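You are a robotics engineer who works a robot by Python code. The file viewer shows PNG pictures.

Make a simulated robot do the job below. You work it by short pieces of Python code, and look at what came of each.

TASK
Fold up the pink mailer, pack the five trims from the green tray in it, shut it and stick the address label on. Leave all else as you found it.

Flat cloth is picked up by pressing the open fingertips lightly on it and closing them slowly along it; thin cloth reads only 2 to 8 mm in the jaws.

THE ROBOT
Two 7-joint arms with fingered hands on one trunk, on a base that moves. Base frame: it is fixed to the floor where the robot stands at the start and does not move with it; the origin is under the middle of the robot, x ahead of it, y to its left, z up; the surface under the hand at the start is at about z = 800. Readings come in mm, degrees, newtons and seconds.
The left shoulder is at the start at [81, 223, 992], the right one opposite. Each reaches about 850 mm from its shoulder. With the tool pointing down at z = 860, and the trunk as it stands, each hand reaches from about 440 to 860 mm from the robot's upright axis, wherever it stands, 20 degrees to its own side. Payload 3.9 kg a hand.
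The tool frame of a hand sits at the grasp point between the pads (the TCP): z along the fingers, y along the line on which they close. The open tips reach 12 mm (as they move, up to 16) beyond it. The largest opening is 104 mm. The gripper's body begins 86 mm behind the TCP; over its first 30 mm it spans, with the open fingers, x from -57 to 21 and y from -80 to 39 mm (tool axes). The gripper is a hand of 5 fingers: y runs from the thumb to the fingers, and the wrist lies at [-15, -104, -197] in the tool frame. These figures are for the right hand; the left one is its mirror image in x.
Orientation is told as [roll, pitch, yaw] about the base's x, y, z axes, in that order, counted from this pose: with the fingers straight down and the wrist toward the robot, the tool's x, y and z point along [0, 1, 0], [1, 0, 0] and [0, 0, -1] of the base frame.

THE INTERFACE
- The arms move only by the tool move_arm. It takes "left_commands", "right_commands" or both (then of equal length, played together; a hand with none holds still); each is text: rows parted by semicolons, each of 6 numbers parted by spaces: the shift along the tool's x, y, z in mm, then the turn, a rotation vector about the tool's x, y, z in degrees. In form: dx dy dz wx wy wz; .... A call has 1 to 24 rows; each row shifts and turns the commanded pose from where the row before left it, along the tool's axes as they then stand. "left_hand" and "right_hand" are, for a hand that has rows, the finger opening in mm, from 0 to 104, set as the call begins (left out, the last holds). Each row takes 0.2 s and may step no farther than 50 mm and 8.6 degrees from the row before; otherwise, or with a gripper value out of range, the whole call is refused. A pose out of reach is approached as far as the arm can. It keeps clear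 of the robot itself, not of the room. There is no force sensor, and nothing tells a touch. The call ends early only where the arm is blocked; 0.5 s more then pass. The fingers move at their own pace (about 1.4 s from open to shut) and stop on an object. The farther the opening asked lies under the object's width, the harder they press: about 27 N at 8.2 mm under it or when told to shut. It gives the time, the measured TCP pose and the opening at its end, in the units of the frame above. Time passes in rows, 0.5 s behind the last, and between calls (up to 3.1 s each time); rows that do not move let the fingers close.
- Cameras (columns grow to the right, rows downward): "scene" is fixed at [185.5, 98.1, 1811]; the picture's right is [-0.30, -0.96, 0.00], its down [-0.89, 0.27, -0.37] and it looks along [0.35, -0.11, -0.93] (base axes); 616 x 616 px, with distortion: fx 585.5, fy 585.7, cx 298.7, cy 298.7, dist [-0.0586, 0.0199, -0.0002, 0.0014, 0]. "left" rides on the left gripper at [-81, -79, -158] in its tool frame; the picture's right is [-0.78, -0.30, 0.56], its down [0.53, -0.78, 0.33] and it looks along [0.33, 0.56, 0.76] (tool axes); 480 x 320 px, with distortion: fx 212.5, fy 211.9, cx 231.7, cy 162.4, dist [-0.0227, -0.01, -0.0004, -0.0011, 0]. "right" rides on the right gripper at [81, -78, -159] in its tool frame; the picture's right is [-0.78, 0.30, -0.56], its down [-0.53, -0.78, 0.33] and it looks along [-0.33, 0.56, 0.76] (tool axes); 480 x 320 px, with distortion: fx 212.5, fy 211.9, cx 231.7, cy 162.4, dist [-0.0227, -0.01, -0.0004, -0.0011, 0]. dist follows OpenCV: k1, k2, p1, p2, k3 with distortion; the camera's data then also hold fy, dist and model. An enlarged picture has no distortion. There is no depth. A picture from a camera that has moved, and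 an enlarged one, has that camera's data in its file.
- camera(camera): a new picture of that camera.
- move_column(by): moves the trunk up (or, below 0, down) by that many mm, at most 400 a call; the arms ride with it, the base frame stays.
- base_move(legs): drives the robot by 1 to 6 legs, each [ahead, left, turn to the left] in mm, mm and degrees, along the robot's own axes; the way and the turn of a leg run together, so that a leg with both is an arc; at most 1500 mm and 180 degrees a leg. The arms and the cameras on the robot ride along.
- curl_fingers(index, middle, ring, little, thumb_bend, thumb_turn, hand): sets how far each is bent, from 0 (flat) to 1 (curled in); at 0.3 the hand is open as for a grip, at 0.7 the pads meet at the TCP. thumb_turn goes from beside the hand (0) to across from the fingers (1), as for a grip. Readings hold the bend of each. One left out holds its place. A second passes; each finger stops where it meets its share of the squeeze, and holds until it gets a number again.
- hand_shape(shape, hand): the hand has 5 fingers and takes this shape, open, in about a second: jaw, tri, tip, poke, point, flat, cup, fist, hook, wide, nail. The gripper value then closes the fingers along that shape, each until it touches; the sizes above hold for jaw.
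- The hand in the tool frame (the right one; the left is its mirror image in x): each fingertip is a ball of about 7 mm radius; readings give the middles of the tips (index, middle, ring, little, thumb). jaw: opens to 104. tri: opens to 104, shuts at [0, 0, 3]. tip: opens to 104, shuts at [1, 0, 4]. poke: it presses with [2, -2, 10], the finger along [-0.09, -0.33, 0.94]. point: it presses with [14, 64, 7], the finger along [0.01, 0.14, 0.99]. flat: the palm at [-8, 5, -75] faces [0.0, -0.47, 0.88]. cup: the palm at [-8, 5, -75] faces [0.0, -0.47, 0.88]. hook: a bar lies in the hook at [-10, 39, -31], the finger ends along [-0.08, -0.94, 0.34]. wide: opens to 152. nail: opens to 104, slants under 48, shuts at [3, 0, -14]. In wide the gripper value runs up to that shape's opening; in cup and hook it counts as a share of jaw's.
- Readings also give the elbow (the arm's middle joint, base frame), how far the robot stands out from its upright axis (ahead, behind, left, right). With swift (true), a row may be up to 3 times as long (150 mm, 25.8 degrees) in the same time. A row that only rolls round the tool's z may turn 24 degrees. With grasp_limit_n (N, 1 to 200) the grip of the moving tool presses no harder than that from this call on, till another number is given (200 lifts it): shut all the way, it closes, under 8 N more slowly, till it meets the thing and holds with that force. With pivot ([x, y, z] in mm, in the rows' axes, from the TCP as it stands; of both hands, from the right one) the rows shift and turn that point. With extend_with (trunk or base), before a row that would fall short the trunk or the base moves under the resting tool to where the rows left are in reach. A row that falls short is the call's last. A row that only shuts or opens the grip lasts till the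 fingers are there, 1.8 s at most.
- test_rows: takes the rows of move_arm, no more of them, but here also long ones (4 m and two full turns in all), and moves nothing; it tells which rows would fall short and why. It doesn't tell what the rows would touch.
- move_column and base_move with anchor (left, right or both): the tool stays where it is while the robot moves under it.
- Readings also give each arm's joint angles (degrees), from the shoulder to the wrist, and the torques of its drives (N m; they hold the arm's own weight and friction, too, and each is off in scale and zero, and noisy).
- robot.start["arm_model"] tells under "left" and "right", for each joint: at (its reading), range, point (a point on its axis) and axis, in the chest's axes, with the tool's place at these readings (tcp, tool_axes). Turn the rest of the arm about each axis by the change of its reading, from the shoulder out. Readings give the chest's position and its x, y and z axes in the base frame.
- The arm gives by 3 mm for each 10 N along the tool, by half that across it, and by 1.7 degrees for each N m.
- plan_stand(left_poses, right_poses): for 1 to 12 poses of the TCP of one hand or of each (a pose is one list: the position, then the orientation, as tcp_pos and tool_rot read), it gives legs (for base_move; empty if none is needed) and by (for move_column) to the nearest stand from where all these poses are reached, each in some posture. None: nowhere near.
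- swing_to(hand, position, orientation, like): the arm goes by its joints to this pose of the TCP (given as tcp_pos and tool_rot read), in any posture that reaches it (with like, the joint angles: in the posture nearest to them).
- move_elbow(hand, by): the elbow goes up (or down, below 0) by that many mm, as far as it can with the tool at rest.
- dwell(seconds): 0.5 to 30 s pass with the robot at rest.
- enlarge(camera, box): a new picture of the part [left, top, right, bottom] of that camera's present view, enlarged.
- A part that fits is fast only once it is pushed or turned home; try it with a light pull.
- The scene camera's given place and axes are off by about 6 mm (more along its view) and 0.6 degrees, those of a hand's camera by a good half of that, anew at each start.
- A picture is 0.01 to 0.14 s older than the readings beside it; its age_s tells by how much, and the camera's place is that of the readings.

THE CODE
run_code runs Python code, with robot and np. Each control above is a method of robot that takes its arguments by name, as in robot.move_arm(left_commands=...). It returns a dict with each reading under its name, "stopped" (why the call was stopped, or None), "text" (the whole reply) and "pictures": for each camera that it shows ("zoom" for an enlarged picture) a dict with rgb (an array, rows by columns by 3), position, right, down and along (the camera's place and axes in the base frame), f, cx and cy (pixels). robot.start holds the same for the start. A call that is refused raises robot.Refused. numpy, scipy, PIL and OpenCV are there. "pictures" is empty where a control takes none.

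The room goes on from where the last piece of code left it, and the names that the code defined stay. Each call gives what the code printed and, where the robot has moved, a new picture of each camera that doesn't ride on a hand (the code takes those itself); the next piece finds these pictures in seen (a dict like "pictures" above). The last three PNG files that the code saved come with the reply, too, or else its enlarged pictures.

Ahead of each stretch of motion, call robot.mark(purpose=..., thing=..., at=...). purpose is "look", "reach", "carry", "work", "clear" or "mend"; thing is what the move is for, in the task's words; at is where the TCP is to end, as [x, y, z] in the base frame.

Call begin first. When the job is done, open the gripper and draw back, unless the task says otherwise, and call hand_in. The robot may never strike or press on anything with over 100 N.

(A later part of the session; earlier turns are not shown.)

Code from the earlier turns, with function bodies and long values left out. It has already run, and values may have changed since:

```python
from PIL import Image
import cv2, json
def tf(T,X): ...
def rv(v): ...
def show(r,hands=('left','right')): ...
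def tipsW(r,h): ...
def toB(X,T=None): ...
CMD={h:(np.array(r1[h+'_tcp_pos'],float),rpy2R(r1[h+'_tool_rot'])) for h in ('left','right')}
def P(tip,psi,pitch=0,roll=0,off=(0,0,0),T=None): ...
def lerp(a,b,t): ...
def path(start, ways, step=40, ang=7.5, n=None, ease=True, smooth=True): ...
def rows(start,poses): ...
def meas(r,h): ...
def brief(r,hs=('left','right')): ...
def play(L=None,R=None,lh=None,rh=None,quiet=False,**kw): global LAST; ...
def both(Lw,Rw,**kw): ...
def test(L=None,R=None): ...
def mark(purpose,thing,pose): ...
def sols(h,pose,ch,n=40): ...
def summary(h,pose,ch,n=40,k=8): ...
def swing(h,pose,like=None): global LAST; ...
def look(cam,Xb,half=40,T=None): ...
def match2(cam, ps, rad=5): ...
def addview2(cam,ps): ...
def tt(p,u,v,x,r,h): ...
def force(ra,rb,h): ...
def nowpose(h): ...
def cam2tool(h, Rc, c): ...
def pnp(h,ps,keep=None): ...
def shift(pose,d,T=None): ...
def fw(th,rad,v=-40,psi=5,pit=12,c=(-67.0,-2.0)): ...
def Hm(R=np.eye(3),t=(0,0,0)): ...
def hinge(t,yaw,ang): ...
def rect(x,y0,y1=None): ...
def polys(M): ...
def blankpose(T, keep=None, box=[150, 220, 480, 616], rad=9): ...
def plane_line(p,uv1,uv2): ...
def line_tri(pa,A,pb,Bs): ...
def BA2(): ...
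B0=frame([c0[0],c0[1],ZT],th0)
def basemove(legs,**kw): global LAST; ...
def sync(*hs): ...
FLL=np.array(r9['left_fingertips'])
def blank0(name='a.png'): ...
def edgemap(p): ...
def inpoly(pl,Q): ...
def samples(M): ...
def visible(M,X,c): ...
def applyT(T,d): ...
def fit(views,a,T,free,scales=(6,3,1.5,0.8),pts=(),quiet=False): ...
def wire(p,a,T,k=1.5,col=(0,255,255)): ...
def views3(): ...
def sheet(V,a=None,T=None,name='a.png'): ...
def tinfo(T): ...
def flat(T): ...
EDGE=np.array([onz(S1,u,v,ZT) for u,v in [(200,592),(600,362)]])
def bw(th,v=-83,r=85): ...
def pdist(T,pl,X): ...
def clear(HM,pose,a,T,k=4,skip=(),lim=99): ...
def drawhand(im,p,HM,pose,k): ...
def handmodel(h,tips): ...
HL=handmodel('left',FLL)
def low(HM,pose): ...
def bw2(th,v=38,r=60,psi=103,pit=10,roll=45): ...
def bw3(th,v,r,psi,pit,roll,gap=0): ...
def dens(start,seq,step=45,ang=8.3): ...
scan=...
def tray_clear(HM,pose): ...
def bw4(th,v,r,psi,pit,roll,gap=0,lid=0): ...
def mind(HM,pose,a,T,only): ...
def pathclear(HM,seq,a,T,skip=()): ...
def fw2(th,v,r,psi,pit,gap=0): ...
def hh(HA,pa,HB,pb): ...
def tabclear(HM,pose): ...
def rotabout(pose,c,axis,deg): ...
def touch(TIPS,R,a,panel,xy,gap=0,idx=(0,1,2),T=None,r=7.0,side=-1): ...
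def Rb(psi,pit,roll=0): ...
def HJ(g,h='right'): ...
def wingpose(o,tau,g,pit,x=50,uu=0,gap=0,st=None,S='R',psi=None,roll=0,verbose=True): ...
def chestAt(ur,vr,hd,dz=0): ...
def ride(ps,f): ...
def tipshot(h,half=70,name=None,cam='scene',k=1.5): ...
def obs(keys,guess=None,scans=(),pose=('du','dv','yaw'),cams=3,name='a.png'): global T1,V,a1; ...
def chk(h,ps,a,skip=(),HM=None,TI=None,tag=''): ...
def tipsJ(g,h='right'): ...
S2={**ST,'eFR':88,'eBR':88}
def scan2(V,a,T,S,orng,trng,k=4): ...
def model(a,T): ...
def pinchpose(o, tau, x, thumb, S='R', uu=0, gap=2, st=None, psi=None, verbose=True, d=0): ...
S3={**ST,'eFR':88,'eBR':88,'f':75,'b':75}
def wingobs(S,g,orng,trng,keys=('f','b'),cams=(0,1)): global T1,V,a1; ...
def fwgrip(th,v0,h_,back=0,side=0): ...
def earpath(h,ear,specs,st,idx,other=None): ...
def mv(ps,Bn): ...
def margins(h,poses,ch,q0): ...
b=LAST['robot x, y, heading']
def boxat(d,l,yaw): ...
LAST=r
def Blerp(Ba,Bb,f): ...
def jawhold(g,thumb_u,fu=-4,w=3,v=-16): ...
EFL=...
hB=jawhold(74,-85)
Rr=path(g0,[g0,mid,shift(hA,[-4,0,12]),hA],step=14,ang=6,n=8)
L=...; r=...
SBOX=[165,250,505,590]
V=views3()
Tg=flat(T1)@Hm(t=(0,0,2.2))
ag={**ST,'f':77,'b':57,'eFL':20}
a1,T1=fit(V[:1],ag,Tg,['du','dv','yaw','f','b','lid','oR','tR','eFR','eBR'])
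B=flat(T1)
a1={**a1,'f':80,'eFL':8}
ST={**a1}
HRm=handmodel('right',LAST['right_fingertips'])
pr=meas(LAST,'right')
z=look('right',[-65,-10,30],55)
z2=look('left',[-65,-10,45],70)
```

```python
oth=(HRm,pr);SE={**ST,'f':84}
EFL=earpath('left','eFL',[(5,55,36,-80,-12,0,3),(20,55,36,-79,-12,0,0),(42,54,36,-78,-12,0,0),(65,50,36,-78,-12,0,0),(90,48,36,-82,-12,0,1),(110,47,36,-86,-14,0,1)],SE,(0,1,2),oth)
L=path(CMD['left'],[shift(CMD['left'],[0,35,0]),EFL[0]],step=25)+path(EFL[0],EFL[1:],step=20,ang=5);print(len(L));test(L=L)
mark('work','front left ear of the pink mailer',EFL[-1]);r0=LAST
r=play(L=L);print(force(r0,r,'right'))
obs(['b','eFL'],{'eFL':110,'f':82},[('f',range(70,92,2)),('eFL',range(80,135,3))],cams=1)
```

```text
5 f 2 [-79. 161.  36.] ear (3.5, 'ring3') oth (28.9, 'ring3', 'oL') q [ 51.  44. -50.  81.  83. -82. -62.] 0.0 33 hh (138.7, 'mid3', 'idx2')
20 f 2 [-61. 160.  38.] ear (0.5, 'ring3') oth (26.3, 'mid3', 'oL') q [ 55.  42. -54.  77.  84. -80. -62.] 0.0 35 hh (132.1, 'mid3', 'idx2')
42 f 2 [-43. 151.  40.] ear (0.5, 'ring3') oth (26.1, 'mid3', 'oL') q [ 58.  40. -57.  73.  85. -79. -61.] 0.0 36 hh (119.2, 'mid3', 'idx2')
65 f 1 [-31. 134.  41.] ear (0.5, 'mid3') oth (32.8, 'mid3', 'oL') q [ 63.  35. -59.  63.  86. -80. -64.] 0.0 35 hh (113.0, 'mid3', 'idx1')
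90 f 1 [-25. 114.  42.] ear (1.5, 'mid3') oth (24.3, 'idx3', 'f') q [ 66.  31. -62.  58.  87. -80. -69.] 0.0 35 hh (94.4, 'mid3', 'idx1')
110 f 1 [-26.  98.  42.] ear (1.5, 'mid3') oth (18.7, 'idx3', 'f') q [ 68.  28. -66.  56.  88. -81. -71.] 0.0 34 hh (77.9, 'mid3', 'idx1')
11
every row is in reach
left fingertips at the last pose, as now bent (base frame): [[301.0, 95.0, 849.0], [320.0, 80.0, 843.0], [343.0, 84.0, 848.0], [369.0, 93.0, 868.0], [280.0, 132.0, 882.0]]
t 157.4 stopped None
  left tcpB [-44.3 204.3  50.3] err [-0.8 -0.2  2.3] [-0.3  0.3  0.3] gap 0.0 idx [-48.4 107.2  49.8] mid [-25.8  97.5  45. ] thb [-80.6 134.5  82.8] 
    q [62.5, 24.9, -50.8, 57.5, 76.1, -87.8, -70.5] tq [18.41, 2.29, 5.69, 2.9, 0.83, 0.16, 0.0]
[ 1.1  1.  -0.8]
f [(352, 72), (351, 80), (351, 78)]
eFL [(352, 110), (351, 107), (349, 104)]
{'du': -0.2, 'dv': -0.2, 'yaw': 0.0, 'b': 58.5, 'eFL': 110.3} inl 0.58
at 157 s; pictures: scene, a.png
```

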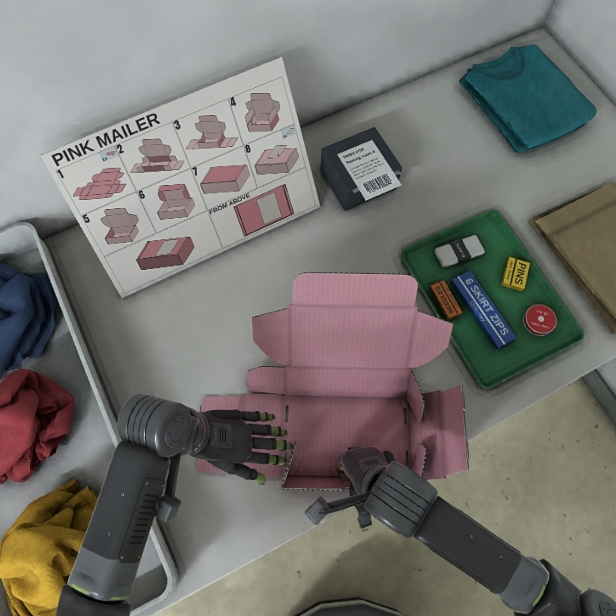

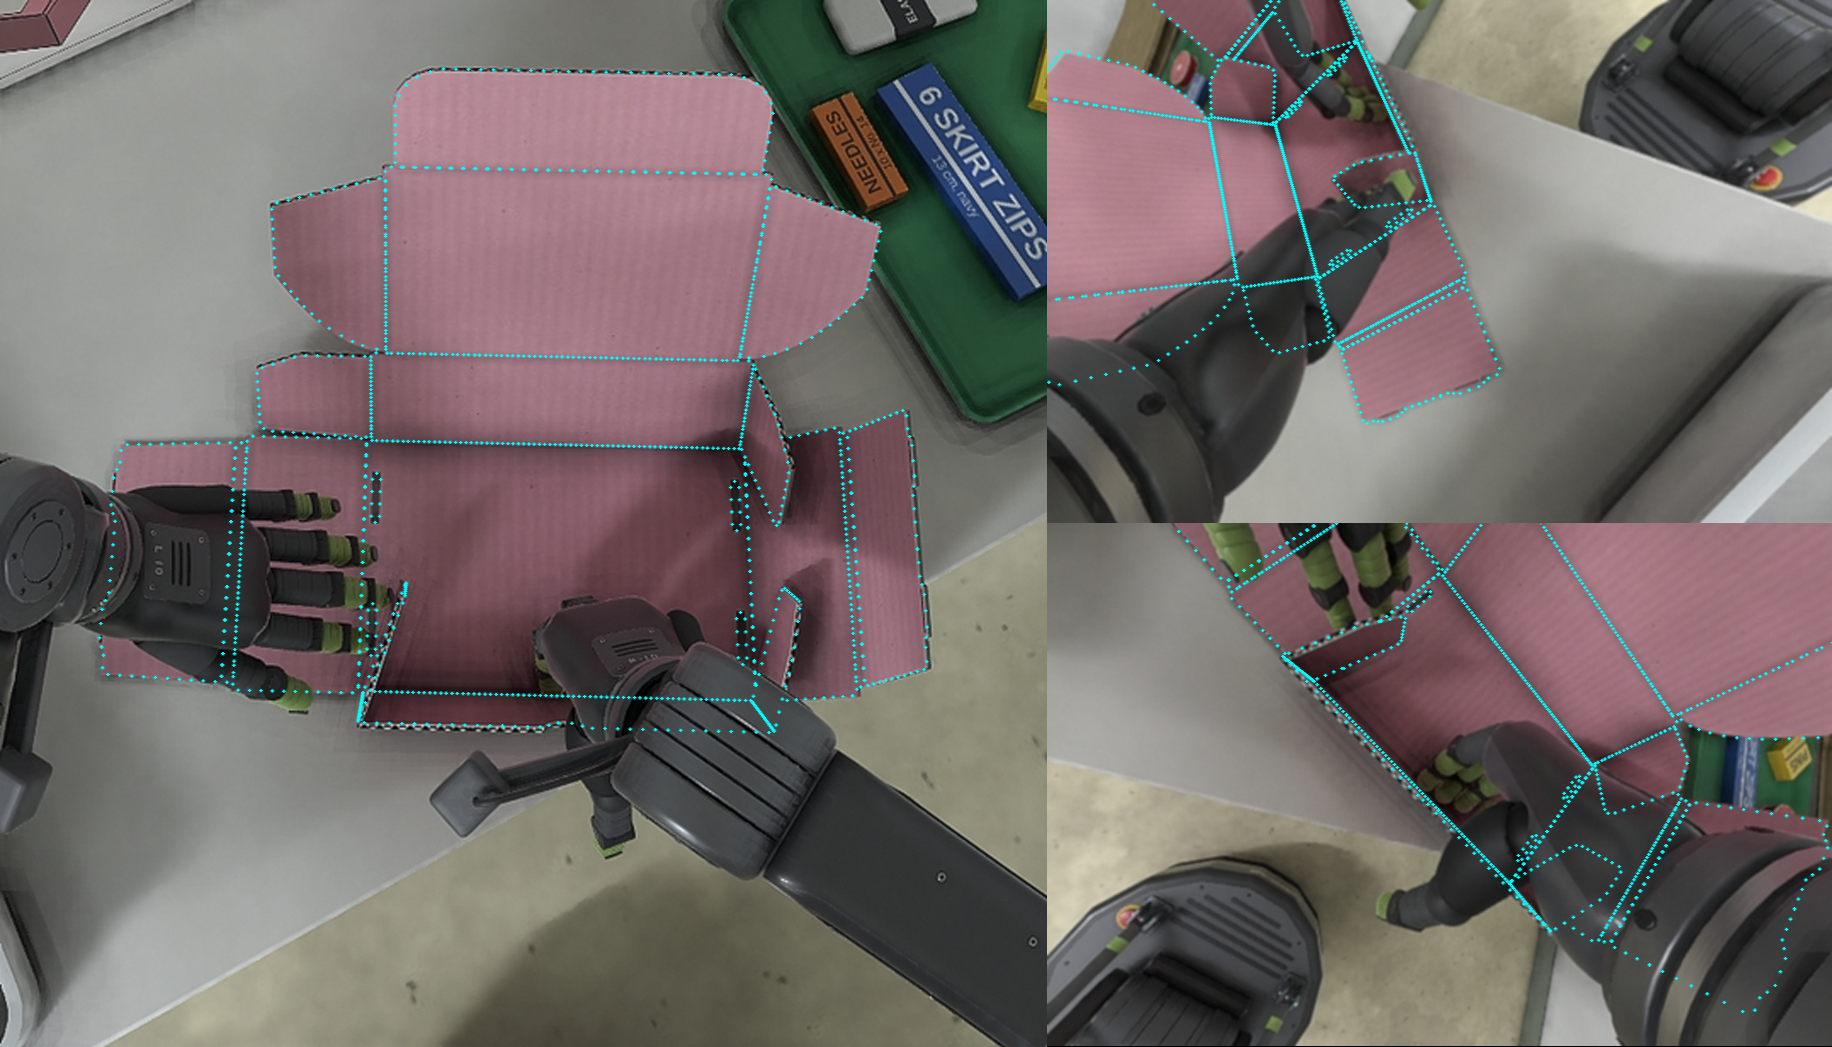

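```python
ST={**a1}
tipm=toB(tipsW(LAST,'right'))[1];cm=toB(CMD['right'][0]+CMD['right'][1]@tipsJ(74)[1]);print(tipm,cm)
for pit in (-23,-16,-10):
  for g in (10,6):
    TI=tipsJ(g);ps=P([-60.5,-13.5,8.5],4,pit,5,off=TI[1])
    print(pit,g,toB(ps[0]+TI@ps[1].T).round().tolist(),[c[:3]+c[4:] for c in clear(HJ(g),ps,{**ST,'f':90},B,6)],low(HJ(g),ps))
```

```text
[-60.4 -14.    7. ] [-61.7 -13.1   3. ]
-23 10 [[-62.0, 3.0, 10.0], [-60.0, -13.0, 8.0], [-57.0, -30.0, 10.0], [-49.0, -45.0, 20.0], [-84.0, -5.0, 20.0]] [(-3.9, 'thenar', 'f', (74, 6)), (-3.5, 'mid2', 'base', (-41, -11)), (-3.5, 'mid3', 'base', (-41, -11)), (-0.9, 'th2', 'f', (74, 6)), (-0.0, 'idx3', 'f', (9, -3)), (0.7, 'ring2', 'base', (-38, -28))] (-1.6, 'mid2')
-23 6 [[-62.0, 3.0, 10.0], [-60.0, -13.0, 8.0], [-57.0, -30.0, 10.0], [-49.0, -45.0, 20.0], [-80.0, -5.0, 19.0]] [(-6.5, 'thenar', 'f', (72, 5)), (-3.8, 'th2', 'f', (67, 5)), (-3.6, 'mid2', 'base', (-41, -11)), (-3.6, 'mid3', 'base', (-41, -11)), (-0.1, 'idx3', 'f', (9, -3)), (0.5, 'ring2', 'base', (-38, -28))] (-1.7, 'mid2')
-16 10 [[-62.0, 3.0, 10.0], [-60.0, -13.0, 8.0], [-57.0, -30.0, 11.0], [-51.0, -45.0, 21.0], [-85.0, -5.0, 17.0]] [(-1.1, 'mid2', 'base', (-41, -11)), (-1.1, 'mid3', 'base', (-41, -11)), (-0.1, 'idx3', 'f', (9, -3)), (1.1, 'mid3', 'f', (7, 13)), (1.7, 'idx3', 'base', (-61, 3)), (2.0, 'thenar', 'f', (71, 6))] (0.8, 'mid2')
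-16 6 [[-62.0, 3.0, 10.0], [-60.0, -14.0, 8.0], [-57.0, -30.0, 11.0], [-51.0, -45.0, 21.0], [-81.0, -5.0, 16.0]] [(-1.3, 'mid2', 'base', (-41, -11)), (-1.3, 'mid3', 'base', (-41, -11)), (-1.0, 'thenar', 'f', (70, 6)), (-0.1, 'idx3', 'f', (9, -3)), (1.1, 'mid3', 'f', (7, 13)), (1.6, 'idx3', 'base', (-61, 3))] (0.6, 'mid2')
-10 10 [[-62.0, 3.0, 10.0], [-60.0, -13.0, 8.0], [-58.0, -30.0, 11.0], [-53.0, -45.0, 22.0], [-86.0, -5.0, 15.0]] [(-0.1, 'idx3', 'f', (9, -3)), (0.1, 'mid3', 'base', (-60, -13)), (0.8, 'mid2', 'base', (-41, -11)), (1.1, 'mid3', 'f', (7, 13)), (1.7, 'idx3', 'base', (-61, 3)), (2.4, 'ring3', 'base', (-57, -29))] (2.0, 'mid3')
-10 6 [[-62.0, 3.0, 10.0], [-60.0, -13.0, 8.0], [-58.0, -30.0, 11.0], [-53.0, -45.0, 21.0], [-82.0, -4.0, 14.0]] [(-0.1, 'idx3', 'f', (9, -3)), (0.1, 'mid3', 'base', (-60, -13)), (0.6, 'mid2', 'base', (-41, -11)), (1.1, 'mid3', 'f', (7, 13)), (1.6, 'idx3', 'base', (-61, 3)), (2.5, 'ring3', 'base', (-57, -29))] (2.0, 'mid3')
at 157 s; pictures: none, as the robot has not moved
```

```python
print(LAST['right_bend'])
mark('work','front wall of the pink mailer',CMD['right'])
r=robot.curl_fingers(thumb_bend=0.86,hand='right');LAST=r;show(r,['right']);print(toB(tipsW(r,'right')))
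obs(['b','eFL'],{'eFL':110,'f':86},[('f',range(70,96,2)),('eFL',range(80,135,3))],cams=3)
```

```text
[0.42, 0.42, 0.42, 0.44, 0.42, 0.99]
t 158.8 stopped None
right [214.8, -3.7, 831.2] [5.2, 22.3, -4.0] gap 13.5 fingers bend [0.4, 0.42, 0.42, 0.43, 0.89, 0.95] 
  tips [[5.7, 46.1, 3.5], [-11.2, 43.4, 5.2], [-27.2, 43.8, 0.0], [-42.1, 42.8, -13.2], [7.6, 25.0, -15.4]] 
  q [49.2, 10.9, -52.1, 84.6, 36.3, -93.2, 45.8] elb [-43.2, -215.9, 979.5] 
  tq [11.5, -0.23, 2.43, 1.8, -0.49, 0.59, 0.16]
base [-253.4, 101.9, -11.3] chest [-271.3, 107.2, 1190.0] [-305.0, 87.0]
[[-61.    2.2   9.7]
 [-60.5 -14.9   7.7]
 [-54.7 -30.3  11. ]
 [-47.3 -45.   22.3]
 [-73.   -0.7  35.2]]
f [(407, 92), (404, 94), (404, 84)]
eFL [(418, 116), (416, 119), (415, 122)]
{'du': -0.1, 'dv': -0.3, 'yaw': 0.0, 'b': 58.6, 'eFL': 120.8} inl 0.38
at 159 s; pictures: scene, a.png
```

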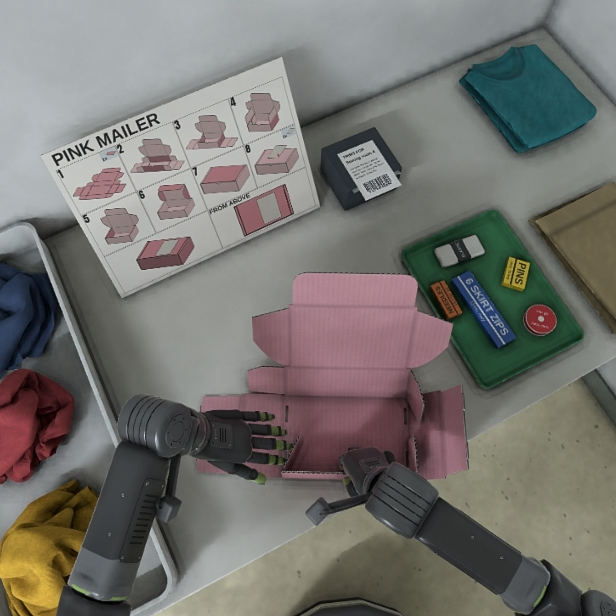

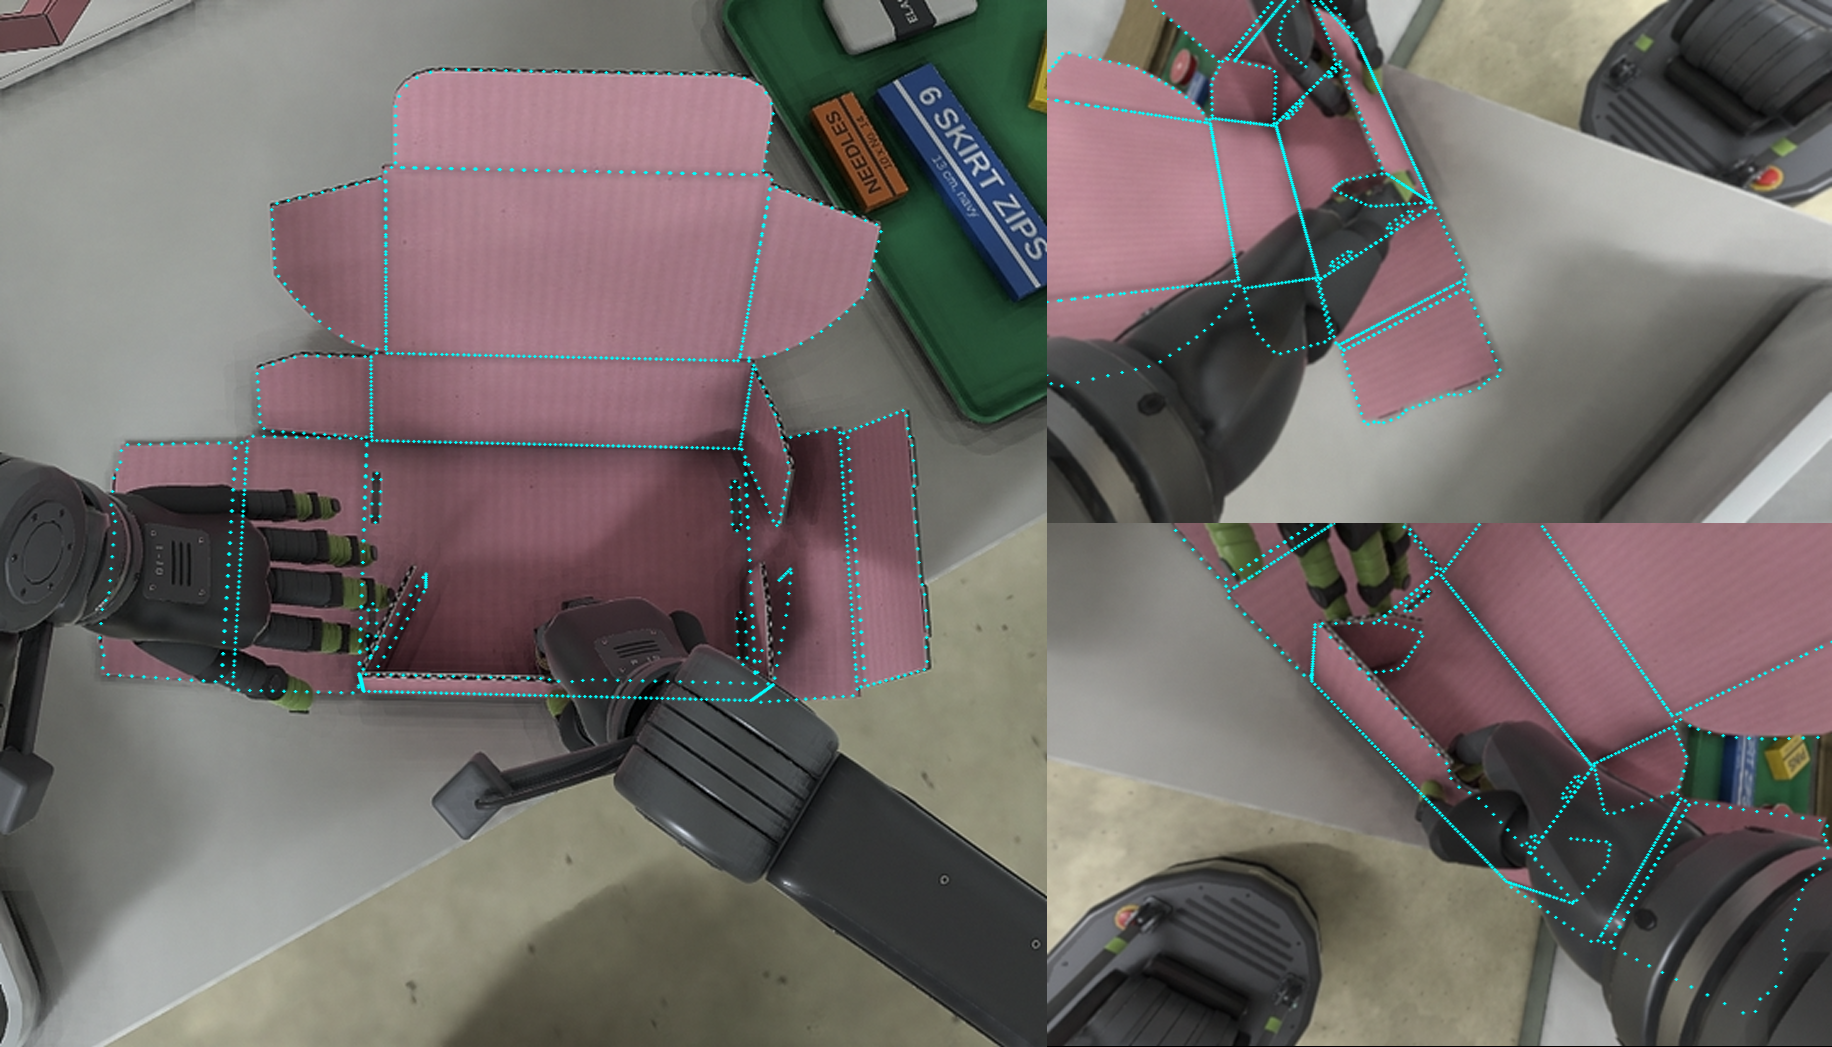

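```python
ST={**a1,'f':92,'eFR':90}
HRm=handmodel('right',LAST['right_fingertips']);pr=meas(LAST,'right');oth=(HRm,pr)
EF3=earpath('left','eFL',[(125,47,37,-90,-16,0,1),(142,47,40,-94,-21,0,1),(160,47,44,-96,-27,0,1),(176,47,47,-97,-32,0,0)],ST,(0,1,2),oth)
REL=[touch(FLL,Rb(psi,pit),{**ST,'eFL':ph},'eFL',(47,hh_),g)[0] for ph,psi,pit,hh_,g in ((150,-95,-24,42,2),(120,-90,-16,39,3),(85,-86,-12,38,5))]
out_=P([-5,165,48],-84,-10,0,off=FLL[1])
L1=path(CMD['left'],EF3,step=14,ang=5);L2=path(EF3[-1],REL+[out_],step=28,ang=7)
print(len(L1),len(L2),[hh(HL,p_,*oth)[0] for p_ in L1]);test(L=L1+L2)
mark('work','front left ear of the pink mailer',EF3[-1])
r=play(L=L1)
obs(['eFL'],{'eFL':170},[('f',range(80,98,2)),('eFL',range(140,182,3))],cams=3)
```

```text
125 f 0 [-24.  86.  36.] ear (1.5, 'idx3') oth (6.6, 'th3', 'f') q [ 69.  16. -57.  42.  77. -85. -79.] 0.0 30 hh (64.0, 'mid3', 'idx1')
142 f 0 [-32.  74.  40.] ear (1.5, 'idx3') oth (2.4, 'th3', 'f') q [ 71.  15. -63.  44.  77. -86. -77.] 0.0 29 hh (48.5, 'mid3', 'idx1')
160 f 0 [-43.  64.  44.] ear (1.5, 'idx3') oth (7.9, 'th3', 'f') q [ 74.  16. -71.  51.  77. -87. -71.] 0.0 28 hh (34.6, 'mid3', 'idx1')
176 f 0 [-56.  59.  48.] ear (0.5, 'idx3') oth (3.6, 'idx2', 'f') q [ 77.  17. -77.  58.  78. -87. -64.] 0.0 28 hh (26.3, 'mid3', 'idx1')
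8 7 [74.4, 68.9, 64.1, 54.5, 43.9, 35.1, 28.3, 26.3]
every row is in reach
left fingertips at the last pose, as now bent (base frame): [[342.0, 154.0, 853.0], [361.0, 137.0, 850.0], [384.0, 139.0, 855.0], [410.0, 154.0, 872.0], [319.0, 191.0, 885.0]]
t 160.9 stopped None
  left tcpB [-34.3 148.2  80. ] err [0.1 0.8 0.8] [-0.3 -0.1  0.4] gap 96.1 idx [-56.4  51.   53.8] mid [-35.3  46.7  41.4] thb [-83.9  79.8  89.7] 
    q [69.6, 14.9, -61.3, 59.2, 64.7, -94.9, -66.0] tq [19.66, -0.31, 5.48, 2.02, 0.74, -0.39, -0.09]
f [(379, 86), (373, 88), (372, 90)]
eFL [(383, 173), (379, 176), (379, 170)]
{'du': 0.0, 'dv': 0.1, 'yaw': 0.0, 'eFL': 173.5} inl 0.37
at 161 s; pictures: scene, a.png
```

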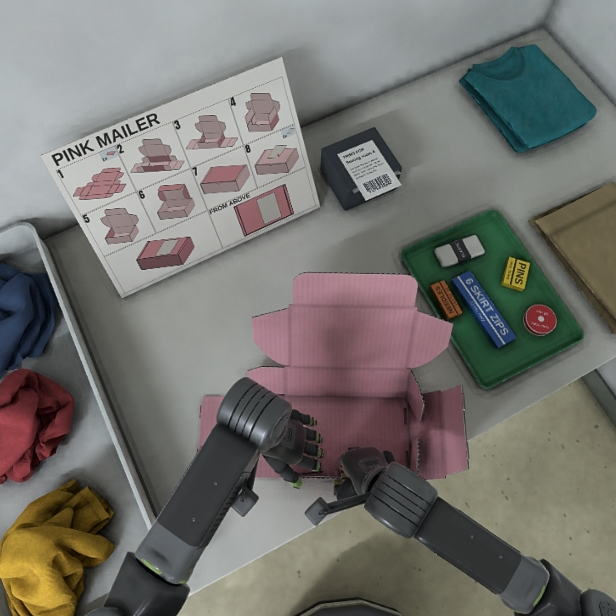

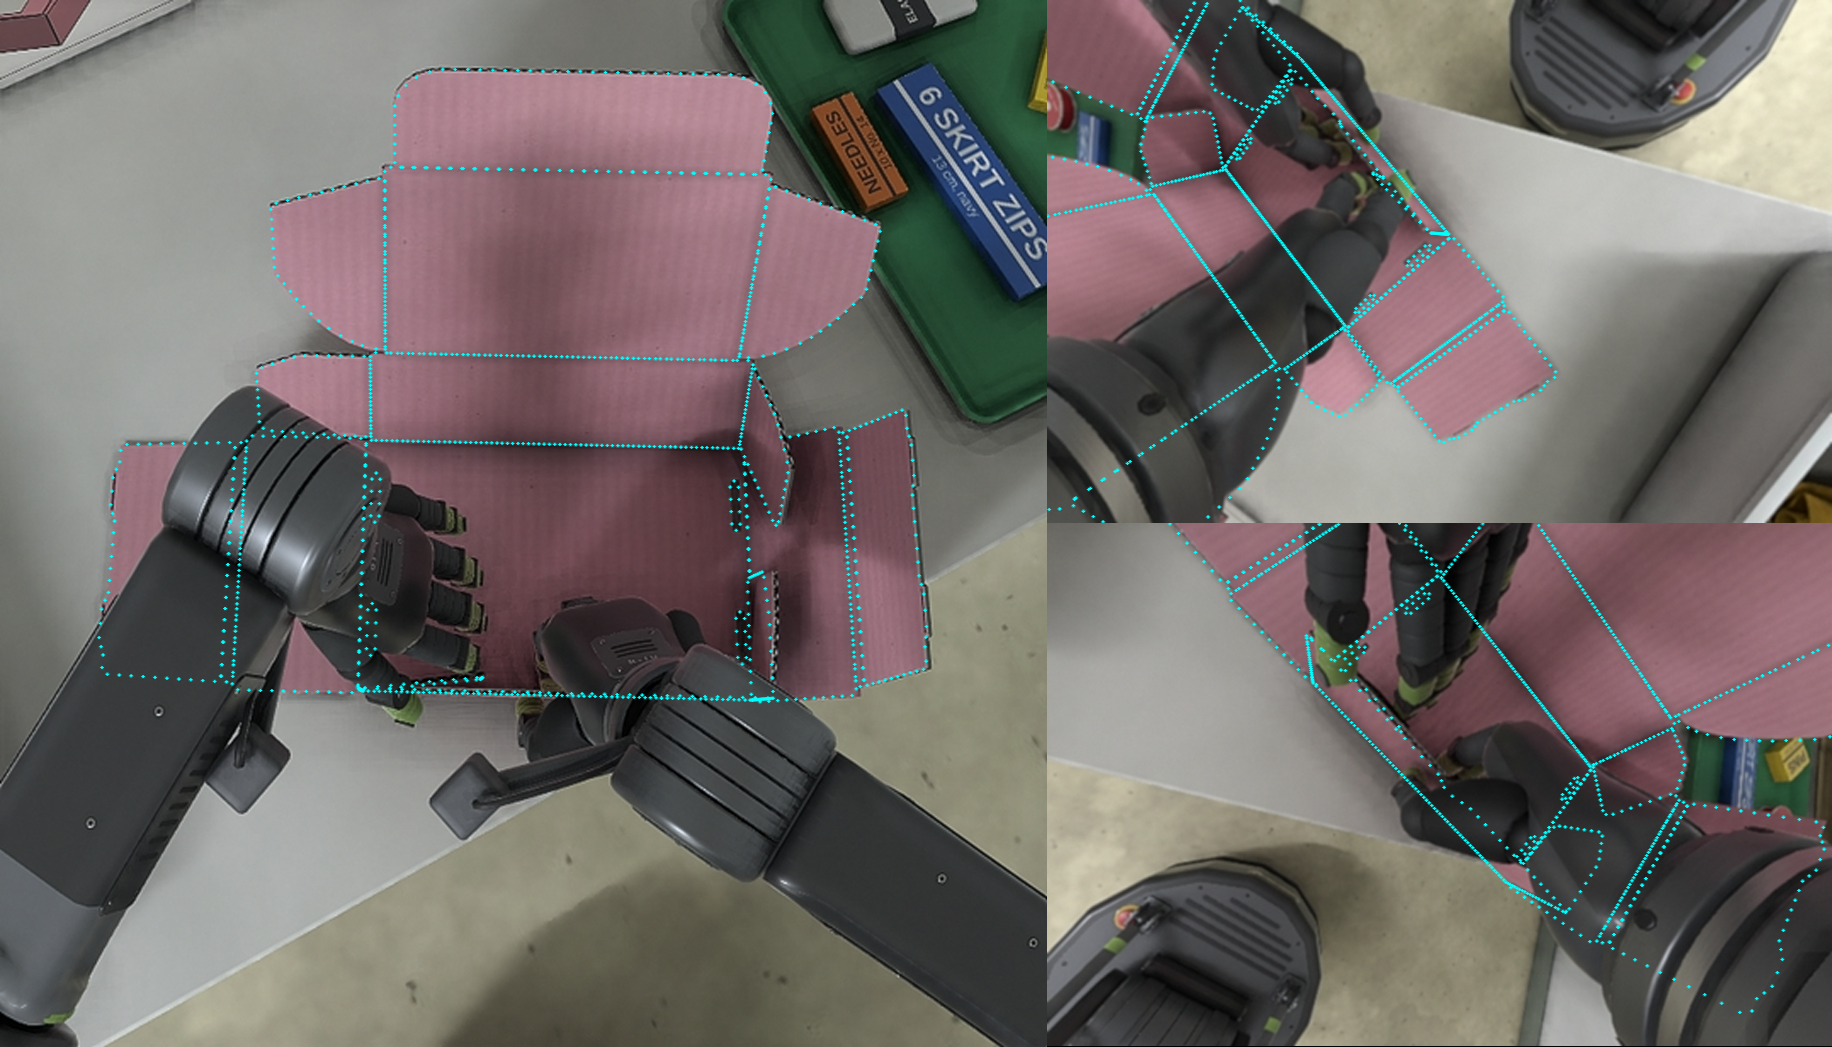

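```python
mark('clear','front left ear of the pink mailer',out_)
r=play(L=L2)
obs(['eFL','f'],{'eFL':87,'f':88},[('eFL',range(70,105,2))],cams=3);ST={**a1}
SB={**ST}
def EBLspec(): return [touch(FLL,Rb(psi,-9),{**SB,'eBL':ph},'eBL',(47,-h_),g)[0] for ph,psi,h_,g in ((-4,-84,38,16),(40,-86,30,0),(90,-84,28,0),(165,-70,28,0))]
RW=[wingpose(o,t,104,p_,st=S2,gap=2,x=50,verbose=False) for o,t,p_ in ((52,25,48),(80,40,46))]+[pinchpose(90,90,48,(119,42),st=S3,uu=2,verbose=False)[0],pinchpose(90,178,48,(118,22),st=S3,uu=2,verbose=False)[0]]
cup=P([78,95,40],-4,0,-68,off=tipsJ(142,'left')[1])
print(toB([*b[:2],0]))
for ur,vr,hd in ((-530,-30,3),(-520,0,0),(-510,0,0),(-510,-20,0),(-500,0,2),(-500,20,0),(-520,20,-3)):
    c_=chestAt(ur,vr,hd);print(ur,vr,hd,'R',margins('right',[CMD['right']],c_,LAST['right_joint angles']),margins('right',RW,c_,[23,32,5,88,109,-82,-65]),'L',margins('left',EBLspec()+[cup],c_,LAST['left_joint angles']))
```

```text
t 163.0 stopped None
  left tcpB [-29.  271.   46.6] err [-2.6 -0.4 -0.1] [-0.1  0.1  0.1] gap 0.0 idx [-30.5 170.   54.4] mid [ -7.  164.7  48.3] thb [-63.2 202.3  83.3] 
    q [66.1, 25.7, -48.4, 41.4, 80.1, -87.8, -84.2] tq [19.9, 2.14, 4.4, 2.19, 0.7, 0.0, -0.1]
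eFL [(465, 92), (464, 90), (453, 88)]
{'du': -0.4, 'dv': -0.3, 'yaw': 0.1, 'eFL': 92.0, 'f': 88.6} inl 0.42
[-577.4  -60.6 -801.3]
-530 -30 3 R [23] [18, 27, 37, 38] L [-41, 18, 32, 42, 51]
-520 0 0 R [23] [14, 25, 34, 37] L [-18, 32, 34, 44, 54]
-510 0 0 R [22] [15, 25, 35, 38] L [-6, 32, 35, 44, 56]
-510 -20 0 R [22] [17, 27, 36, 38] L [-10, 32, 34, 44, 58]
-500 0 2 R [22] [16, 27, 36, 38] L [-3, 32, 34, 44, 55]
-500 20 0 R [22] [13, 24, 34, 37] L [20, 33, 36, 44, 55]
-520 20 -3 R [24] [9, 21, 32, 36] L [-2, 33, 35, 45, 56]
at 163 s; pictures: scene, a.png
```

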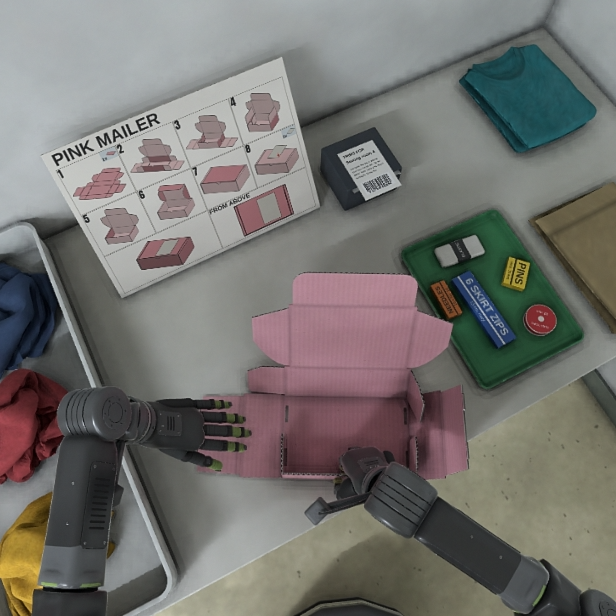

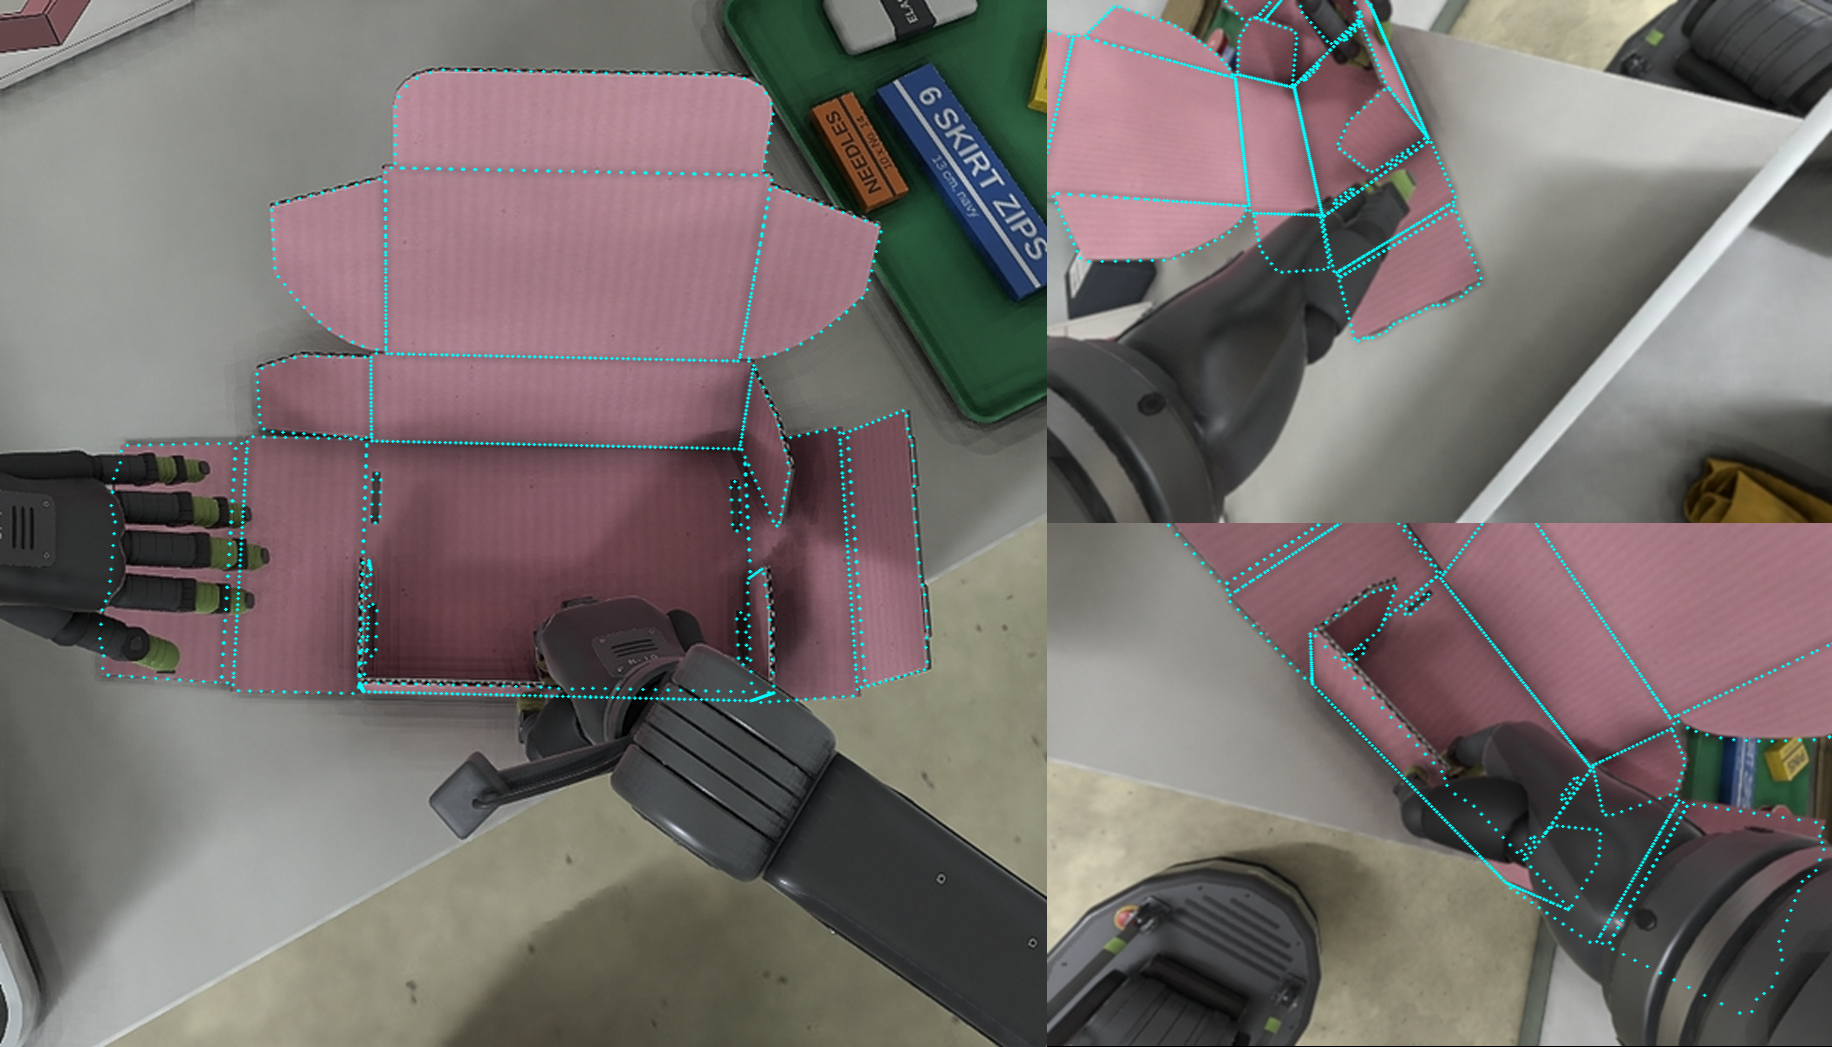

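```python
c_=chestAt(-485,5,0);print('R',margins('right',[CMD['right']],c_,LAST['right_joint angles']),margins('right',RW,c_,[23,32,5,88,109,-82,-65]),'L',margins('left',[CMD['left']]+EBLspec()+[cup],c_,LAST['left_joint angles']))
def legto(tgt,hd):
    b0=LAST['robot x, y, heading'];d=rv([0,0,-b0[2]])[:2,:2]@(np.array(tgt)-b0[:2]);turn=hd-b0[2]
    way=rv([0,0,-turn/2])[:2,:2]@d/np.sinc(np.radians(turn/2)/np.pi);return [float(way[0]),float(way[1]),float(turn)]
leg=legto(tf(B,[-485,5,0])[:2],np.degrees(np.arctan2(B[1,0],B[0,0])));print(leg)
mark('reach','back left ear of the pink mailer',CMD['left'])
r=basemove([leg],anchor='both');brief(r);b=LAST['robot x, y, heading'];print(r['text'][:400])
obs(['f','b'],cams=1)
```

```text
R [21] [16, 27, 36, 38] L [34, 33, 34, 37, 46, 53]
[96.30824402961956, 59.93961485455636, -7.006136603467397]
base [-253.4, 101.9, -11.3] -> [-139.0, 132.8, -18.3] None
t 165.8 stopped None
  left tcpB [-25.5 272.8  47.2] err [0.9 1.4 0.5] [-0.3  0.3  0.1] gap 0.0 idx [-27.  171.8  55.6] mid [ -3.4 166.5  49.5] thb [-59.6 204.2  84.3] 
    q [45.1, 48.2, -43.3, 89.7, 83.5, -82.1, -56.8] tq [12.98, 6.37, 6.85, 2.23, 0.77, 0.17, -0.04]
  right tcpB [-98.5 -11.6  30.2] err [3.1 0.8 5.2] [-0.7 -1.3 -0.2] gap 20.2 idx [-60.4   3.2  10.3] mid [-59.2 -13.1  10.6] thb [-74.   15.1  39.8] 
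    q [40.8, 17.3, -54.4, 106.3, 35.5, -99.3, 49.5] tq [8.97, 0.22, 2.06, 1.73, -0.21, 0.59, 0.13]
time_s: 165.8
left_tcp_pos: [375.3, 245.1, 848.5]
left_tool_rot: [-0.2, 9.6, -102.2]
left_finger_gap: 0.0
left_shape: flat
left_bend: [0.0, 0.0, 0.0, 0.0, 0.7, 0.0]
left_fingertips: [[-12.3, 97.4, -24.9], [10.6, 106.1, -20.3], [32.2, 97.7, -23.9], [54.9, 76.1, -37.0], [-41.4, 57.4, -47.2]]
left_joint angles: [45.1, 48.2, -43.3, 89.7, 83.5, -82.1, -56.8]
left_joint torques: [12.98, 6.37, 6.85, 2.23
{'du': -0.3, 'dv': 0.0, 'yaw': 0.1, 'f': 97.2, 'b': 58.5} inl 0.6
at 166 s; pictures: scene, a.png
```

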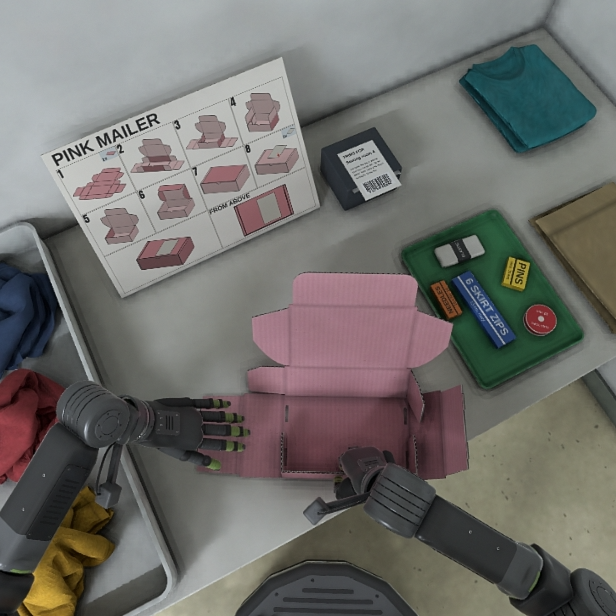

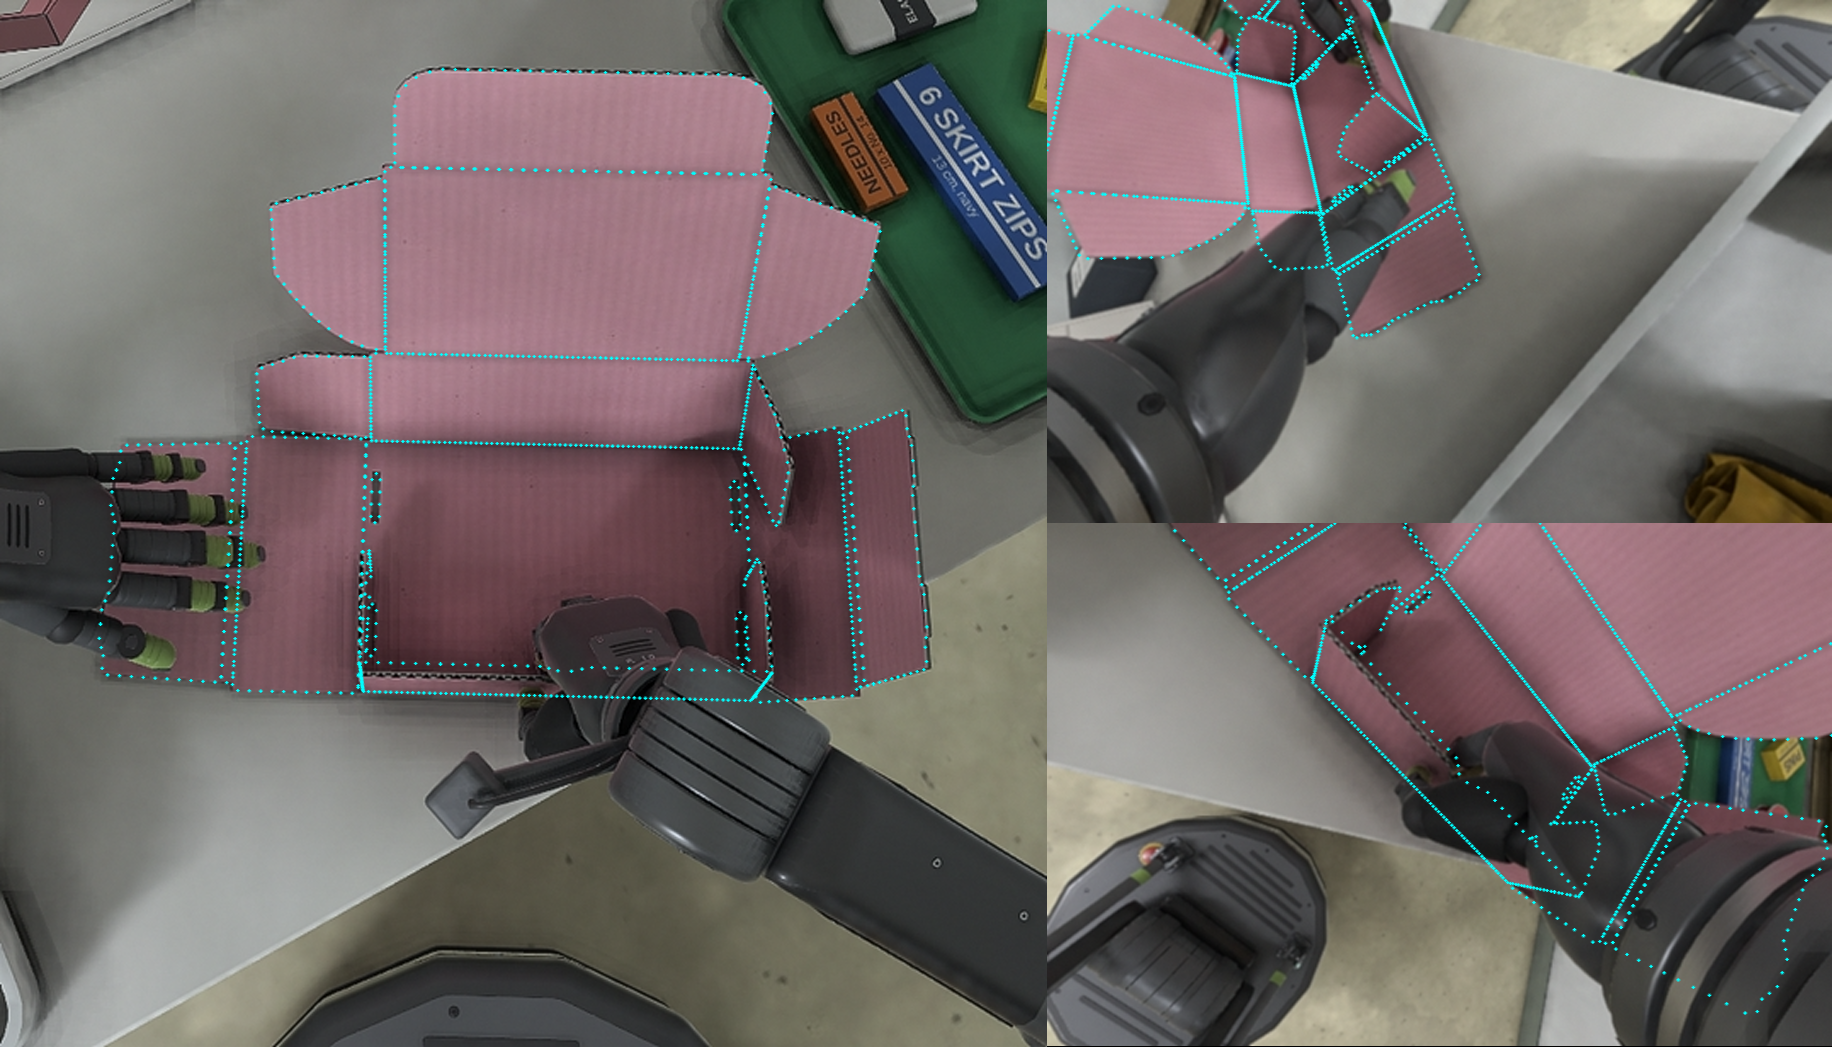

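```python
sync('left');ST={**a1,'f':92,'eFL':92}
HRm=handmodel('right',LAST['right_fingertips']);pr=meas(LAST,'right');oth=(HRm,pr)
EBL=earpath('left','eBL',[(-3,46,40,-90,-9,0,15),(15,47,34,-90,-9,0,0),(40,47,30,-89,-8,0,0),(65,49,29,-87,-8,0,1),(90,48,28,-84,-8,0,2),(115,47,28,-80,-8,0,2)],ST,(0,1,2),oth)
EBL+=earpath('left','eBL',[(140,47,28,-74,-8,0,1)],{**ST,'b':56},(0,1,2),oth)+earpath('left','eBL',[(160,47,28,-66,-8,0,0),(175,47,28,-60,-8,0,0)],{**ST,'b':53},(0,1,2),oth)
way=[P([30,198,46],-87,-9,0,off=FLL[0]),P([85,203,38],-90,-9,0,off=FLL[0]),P([120,196,28],-90,-9,0,off=FLL[0]),shift(EBL[0],[3,0,2])]
L1=path(CMD['left'],way,step=34,ang=6);L2=path(way[-1],EBL[1:],step=20,ang=5)
print(len(L1),len(L2),[c[0] for c in pathclear(HL,L1,ST,B)],[low(HL,p_)[0] for p_ in L1]);test(L=L1+L2)
```

```text
-3 f 0 [111. 150.  22.] ear (5.6, 'idx2') oth (39.0, 'idx3', 'oL') q [ 71.  15. -50.  18.  80. -82. -95.] 0.0 16 hh (194.4, 'idx3', 'idx1')
15 f 0 [ 83. 153.  32.] ear (-2.9, 'idx2') oth (26.5, 'idx3', 'oL') q [ 64.  26. -52.  44.  83. -83. -81.] 0.0 32 hh (175.8, 'idx3', 'idx1')
40 f 0 [ 64. 146.  39.] ear (0.5, 'idx3') oth (21.9, 'mid3', 'b') q [ 61.  31. -53.  55.  86. -82. -75.] 0.0 33 hh (158.7, 'idx3', 'idx1')
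65 f 1 [ 50. 134.  47.] ear (1.5, 'mid3') oth (36.4, 'lit3', 'flL') q [ 57.  39. -55.  72.  88. -79. -65.] 0.0 36 hh (138.9, 'idx3', 'idx1')
90 f 1 [ 43. 115.  50.] ear (2.5, 'mid3') oth (25.5, 'idx3', 'eFL') q [ 57.  40. -57.  78.  87. -76. -57.] 0.0 39 hh (117.8, 'idx3', 'idx1')
115 f 1 [44. 94. 49.] ear (2.5, 'mid3') oth (17.0, 'idx3', 'eFL') q [ 57.  40. -59.  82.  85. -73. -49.] 0.0 42 hh (98.6, 'idx3', 'idx1')
140 f 2 [54. 75. 45.] ear (1.5, 'ring3') oth (8.7, 'th3', 'eFL') q [ 48.  37. -51.  90.  73. -75. -36.] 0.0 40 hh (63.8, 'idx3', 'idx1')
160 f 2 [67. 64. 38.] ear (0.5, 'ring3') oth (14.4, 'th2', 'eFL') q [ 47.  35. -51.  91.  67. -72. -25.] 0.0 43 hh (51.7, 'th3', 'idx1')
175 f 2 [76. 59. 31.] ear (0.5, 'ring3') oth (4.6, 'ring3', 'b') q [ 47.  34. -53.  92.  62. -70. -17.] 0.0 45 hh (43.6, 'th3', 'idx1')
7 13 [38.8, 33.1, 20.9, 13.7, 23.4, 11.9, 7.8] [40.7, 37.5, 33.5, 28.6, 20.5, 15.5, 14.3]
every row is in reach
left fingertips at the last pose, as now bent (base frame): [[360.0, 2.0, 833.0], [384.0, -2.0, 827.0], [404.0, 10.0, 832.0], [422.0, 34.0, 848.0], [324.0, 32.0, 860.0]]
at 166 s; pictures: scene
```

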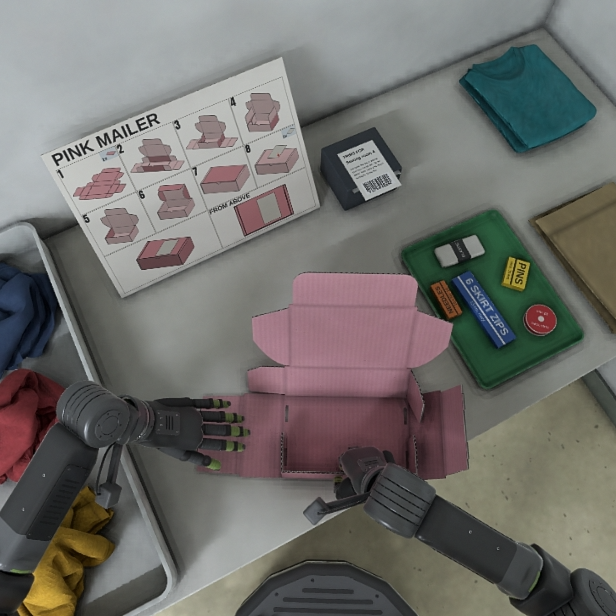

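```python
mark('reach','back left ear of the pink mailer',way[-1]);r0=LAST
r=play(L=L1,R=[shift(CMD['right'],[0,0,-2.5])]);print(force(r0,r,'right'))
if not r['stopped']:
    mark('work','back left ear of the pink mailer',EBL[5])
    r=play(L=path(CMD['left'],EBL[1:6],step=20,ang=5))
obs(['b','eBL'],{'eBL':115},[('b',range(50,76,2)),('eBL',range(80,135,3))],cams=1)
```

```text
t 168.0 stopped None
  left tcpB [124.9 244.4  17.2] err [-0.3 -1.2 -0.5] [-0.  -0.1 -0.2] gap 96.1 idx [112.8 146.3  26.7] mid [135.1 136.4  20.7] thb [ 83.2 180.4  54.8] 
    q [70.5, 14.8, -46.4, 19.2, 76.5, -83.2, -94.5] tq [20.09, 1.49, 3.42, 2.59, 0.94, -0.24, -0.13]
  right tcpB [-97.4 -11.5  31.3] err [4.2 0.9 8.8] [-0.9 -1.6 -0.1] gap 46.7 idx [-61.3   2.9  12.6] mid [-56.2 -12.1  10.2] thb [-88.3  41.5  53. ] 
    q [40.9, 17.2, -54.7, 106.6, 35.0, -99.3, 49.6] tq [11.25, -0.36, 3.34, 2.39, -0.28, 0.16, 0.03]
[ 0.9  2.6 -6. ]
t 170.5 stopped None
  left tcpB [ 14.  198.1  44.9] err [-1.  -0.9  0.6] [ 0.1 -0.2 -0. ] gap 96.1 idx [19.3 99.6 55.9] mid [42.7 94.9 48.6] thb [-16.  128.4  83.4] 
    q [48.2, 35.9, -43.4, 83.8, 75.5, -81.7, -49.6] tq [15.54, 3.85, 6.39, 2.89, 0.87, 0.3, -0.12]
b [(251, 74), (215, 66), (197, 72)]
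eBL [(248, 122), (248, 119), (248, 116)]
{'du': 2.0, 'dv': 0.3, 'yaw': -0.7, 'b': 77.1, 'eBL': 121.9} inl 0.7
at 171 s; pictures: scene, a.png
```

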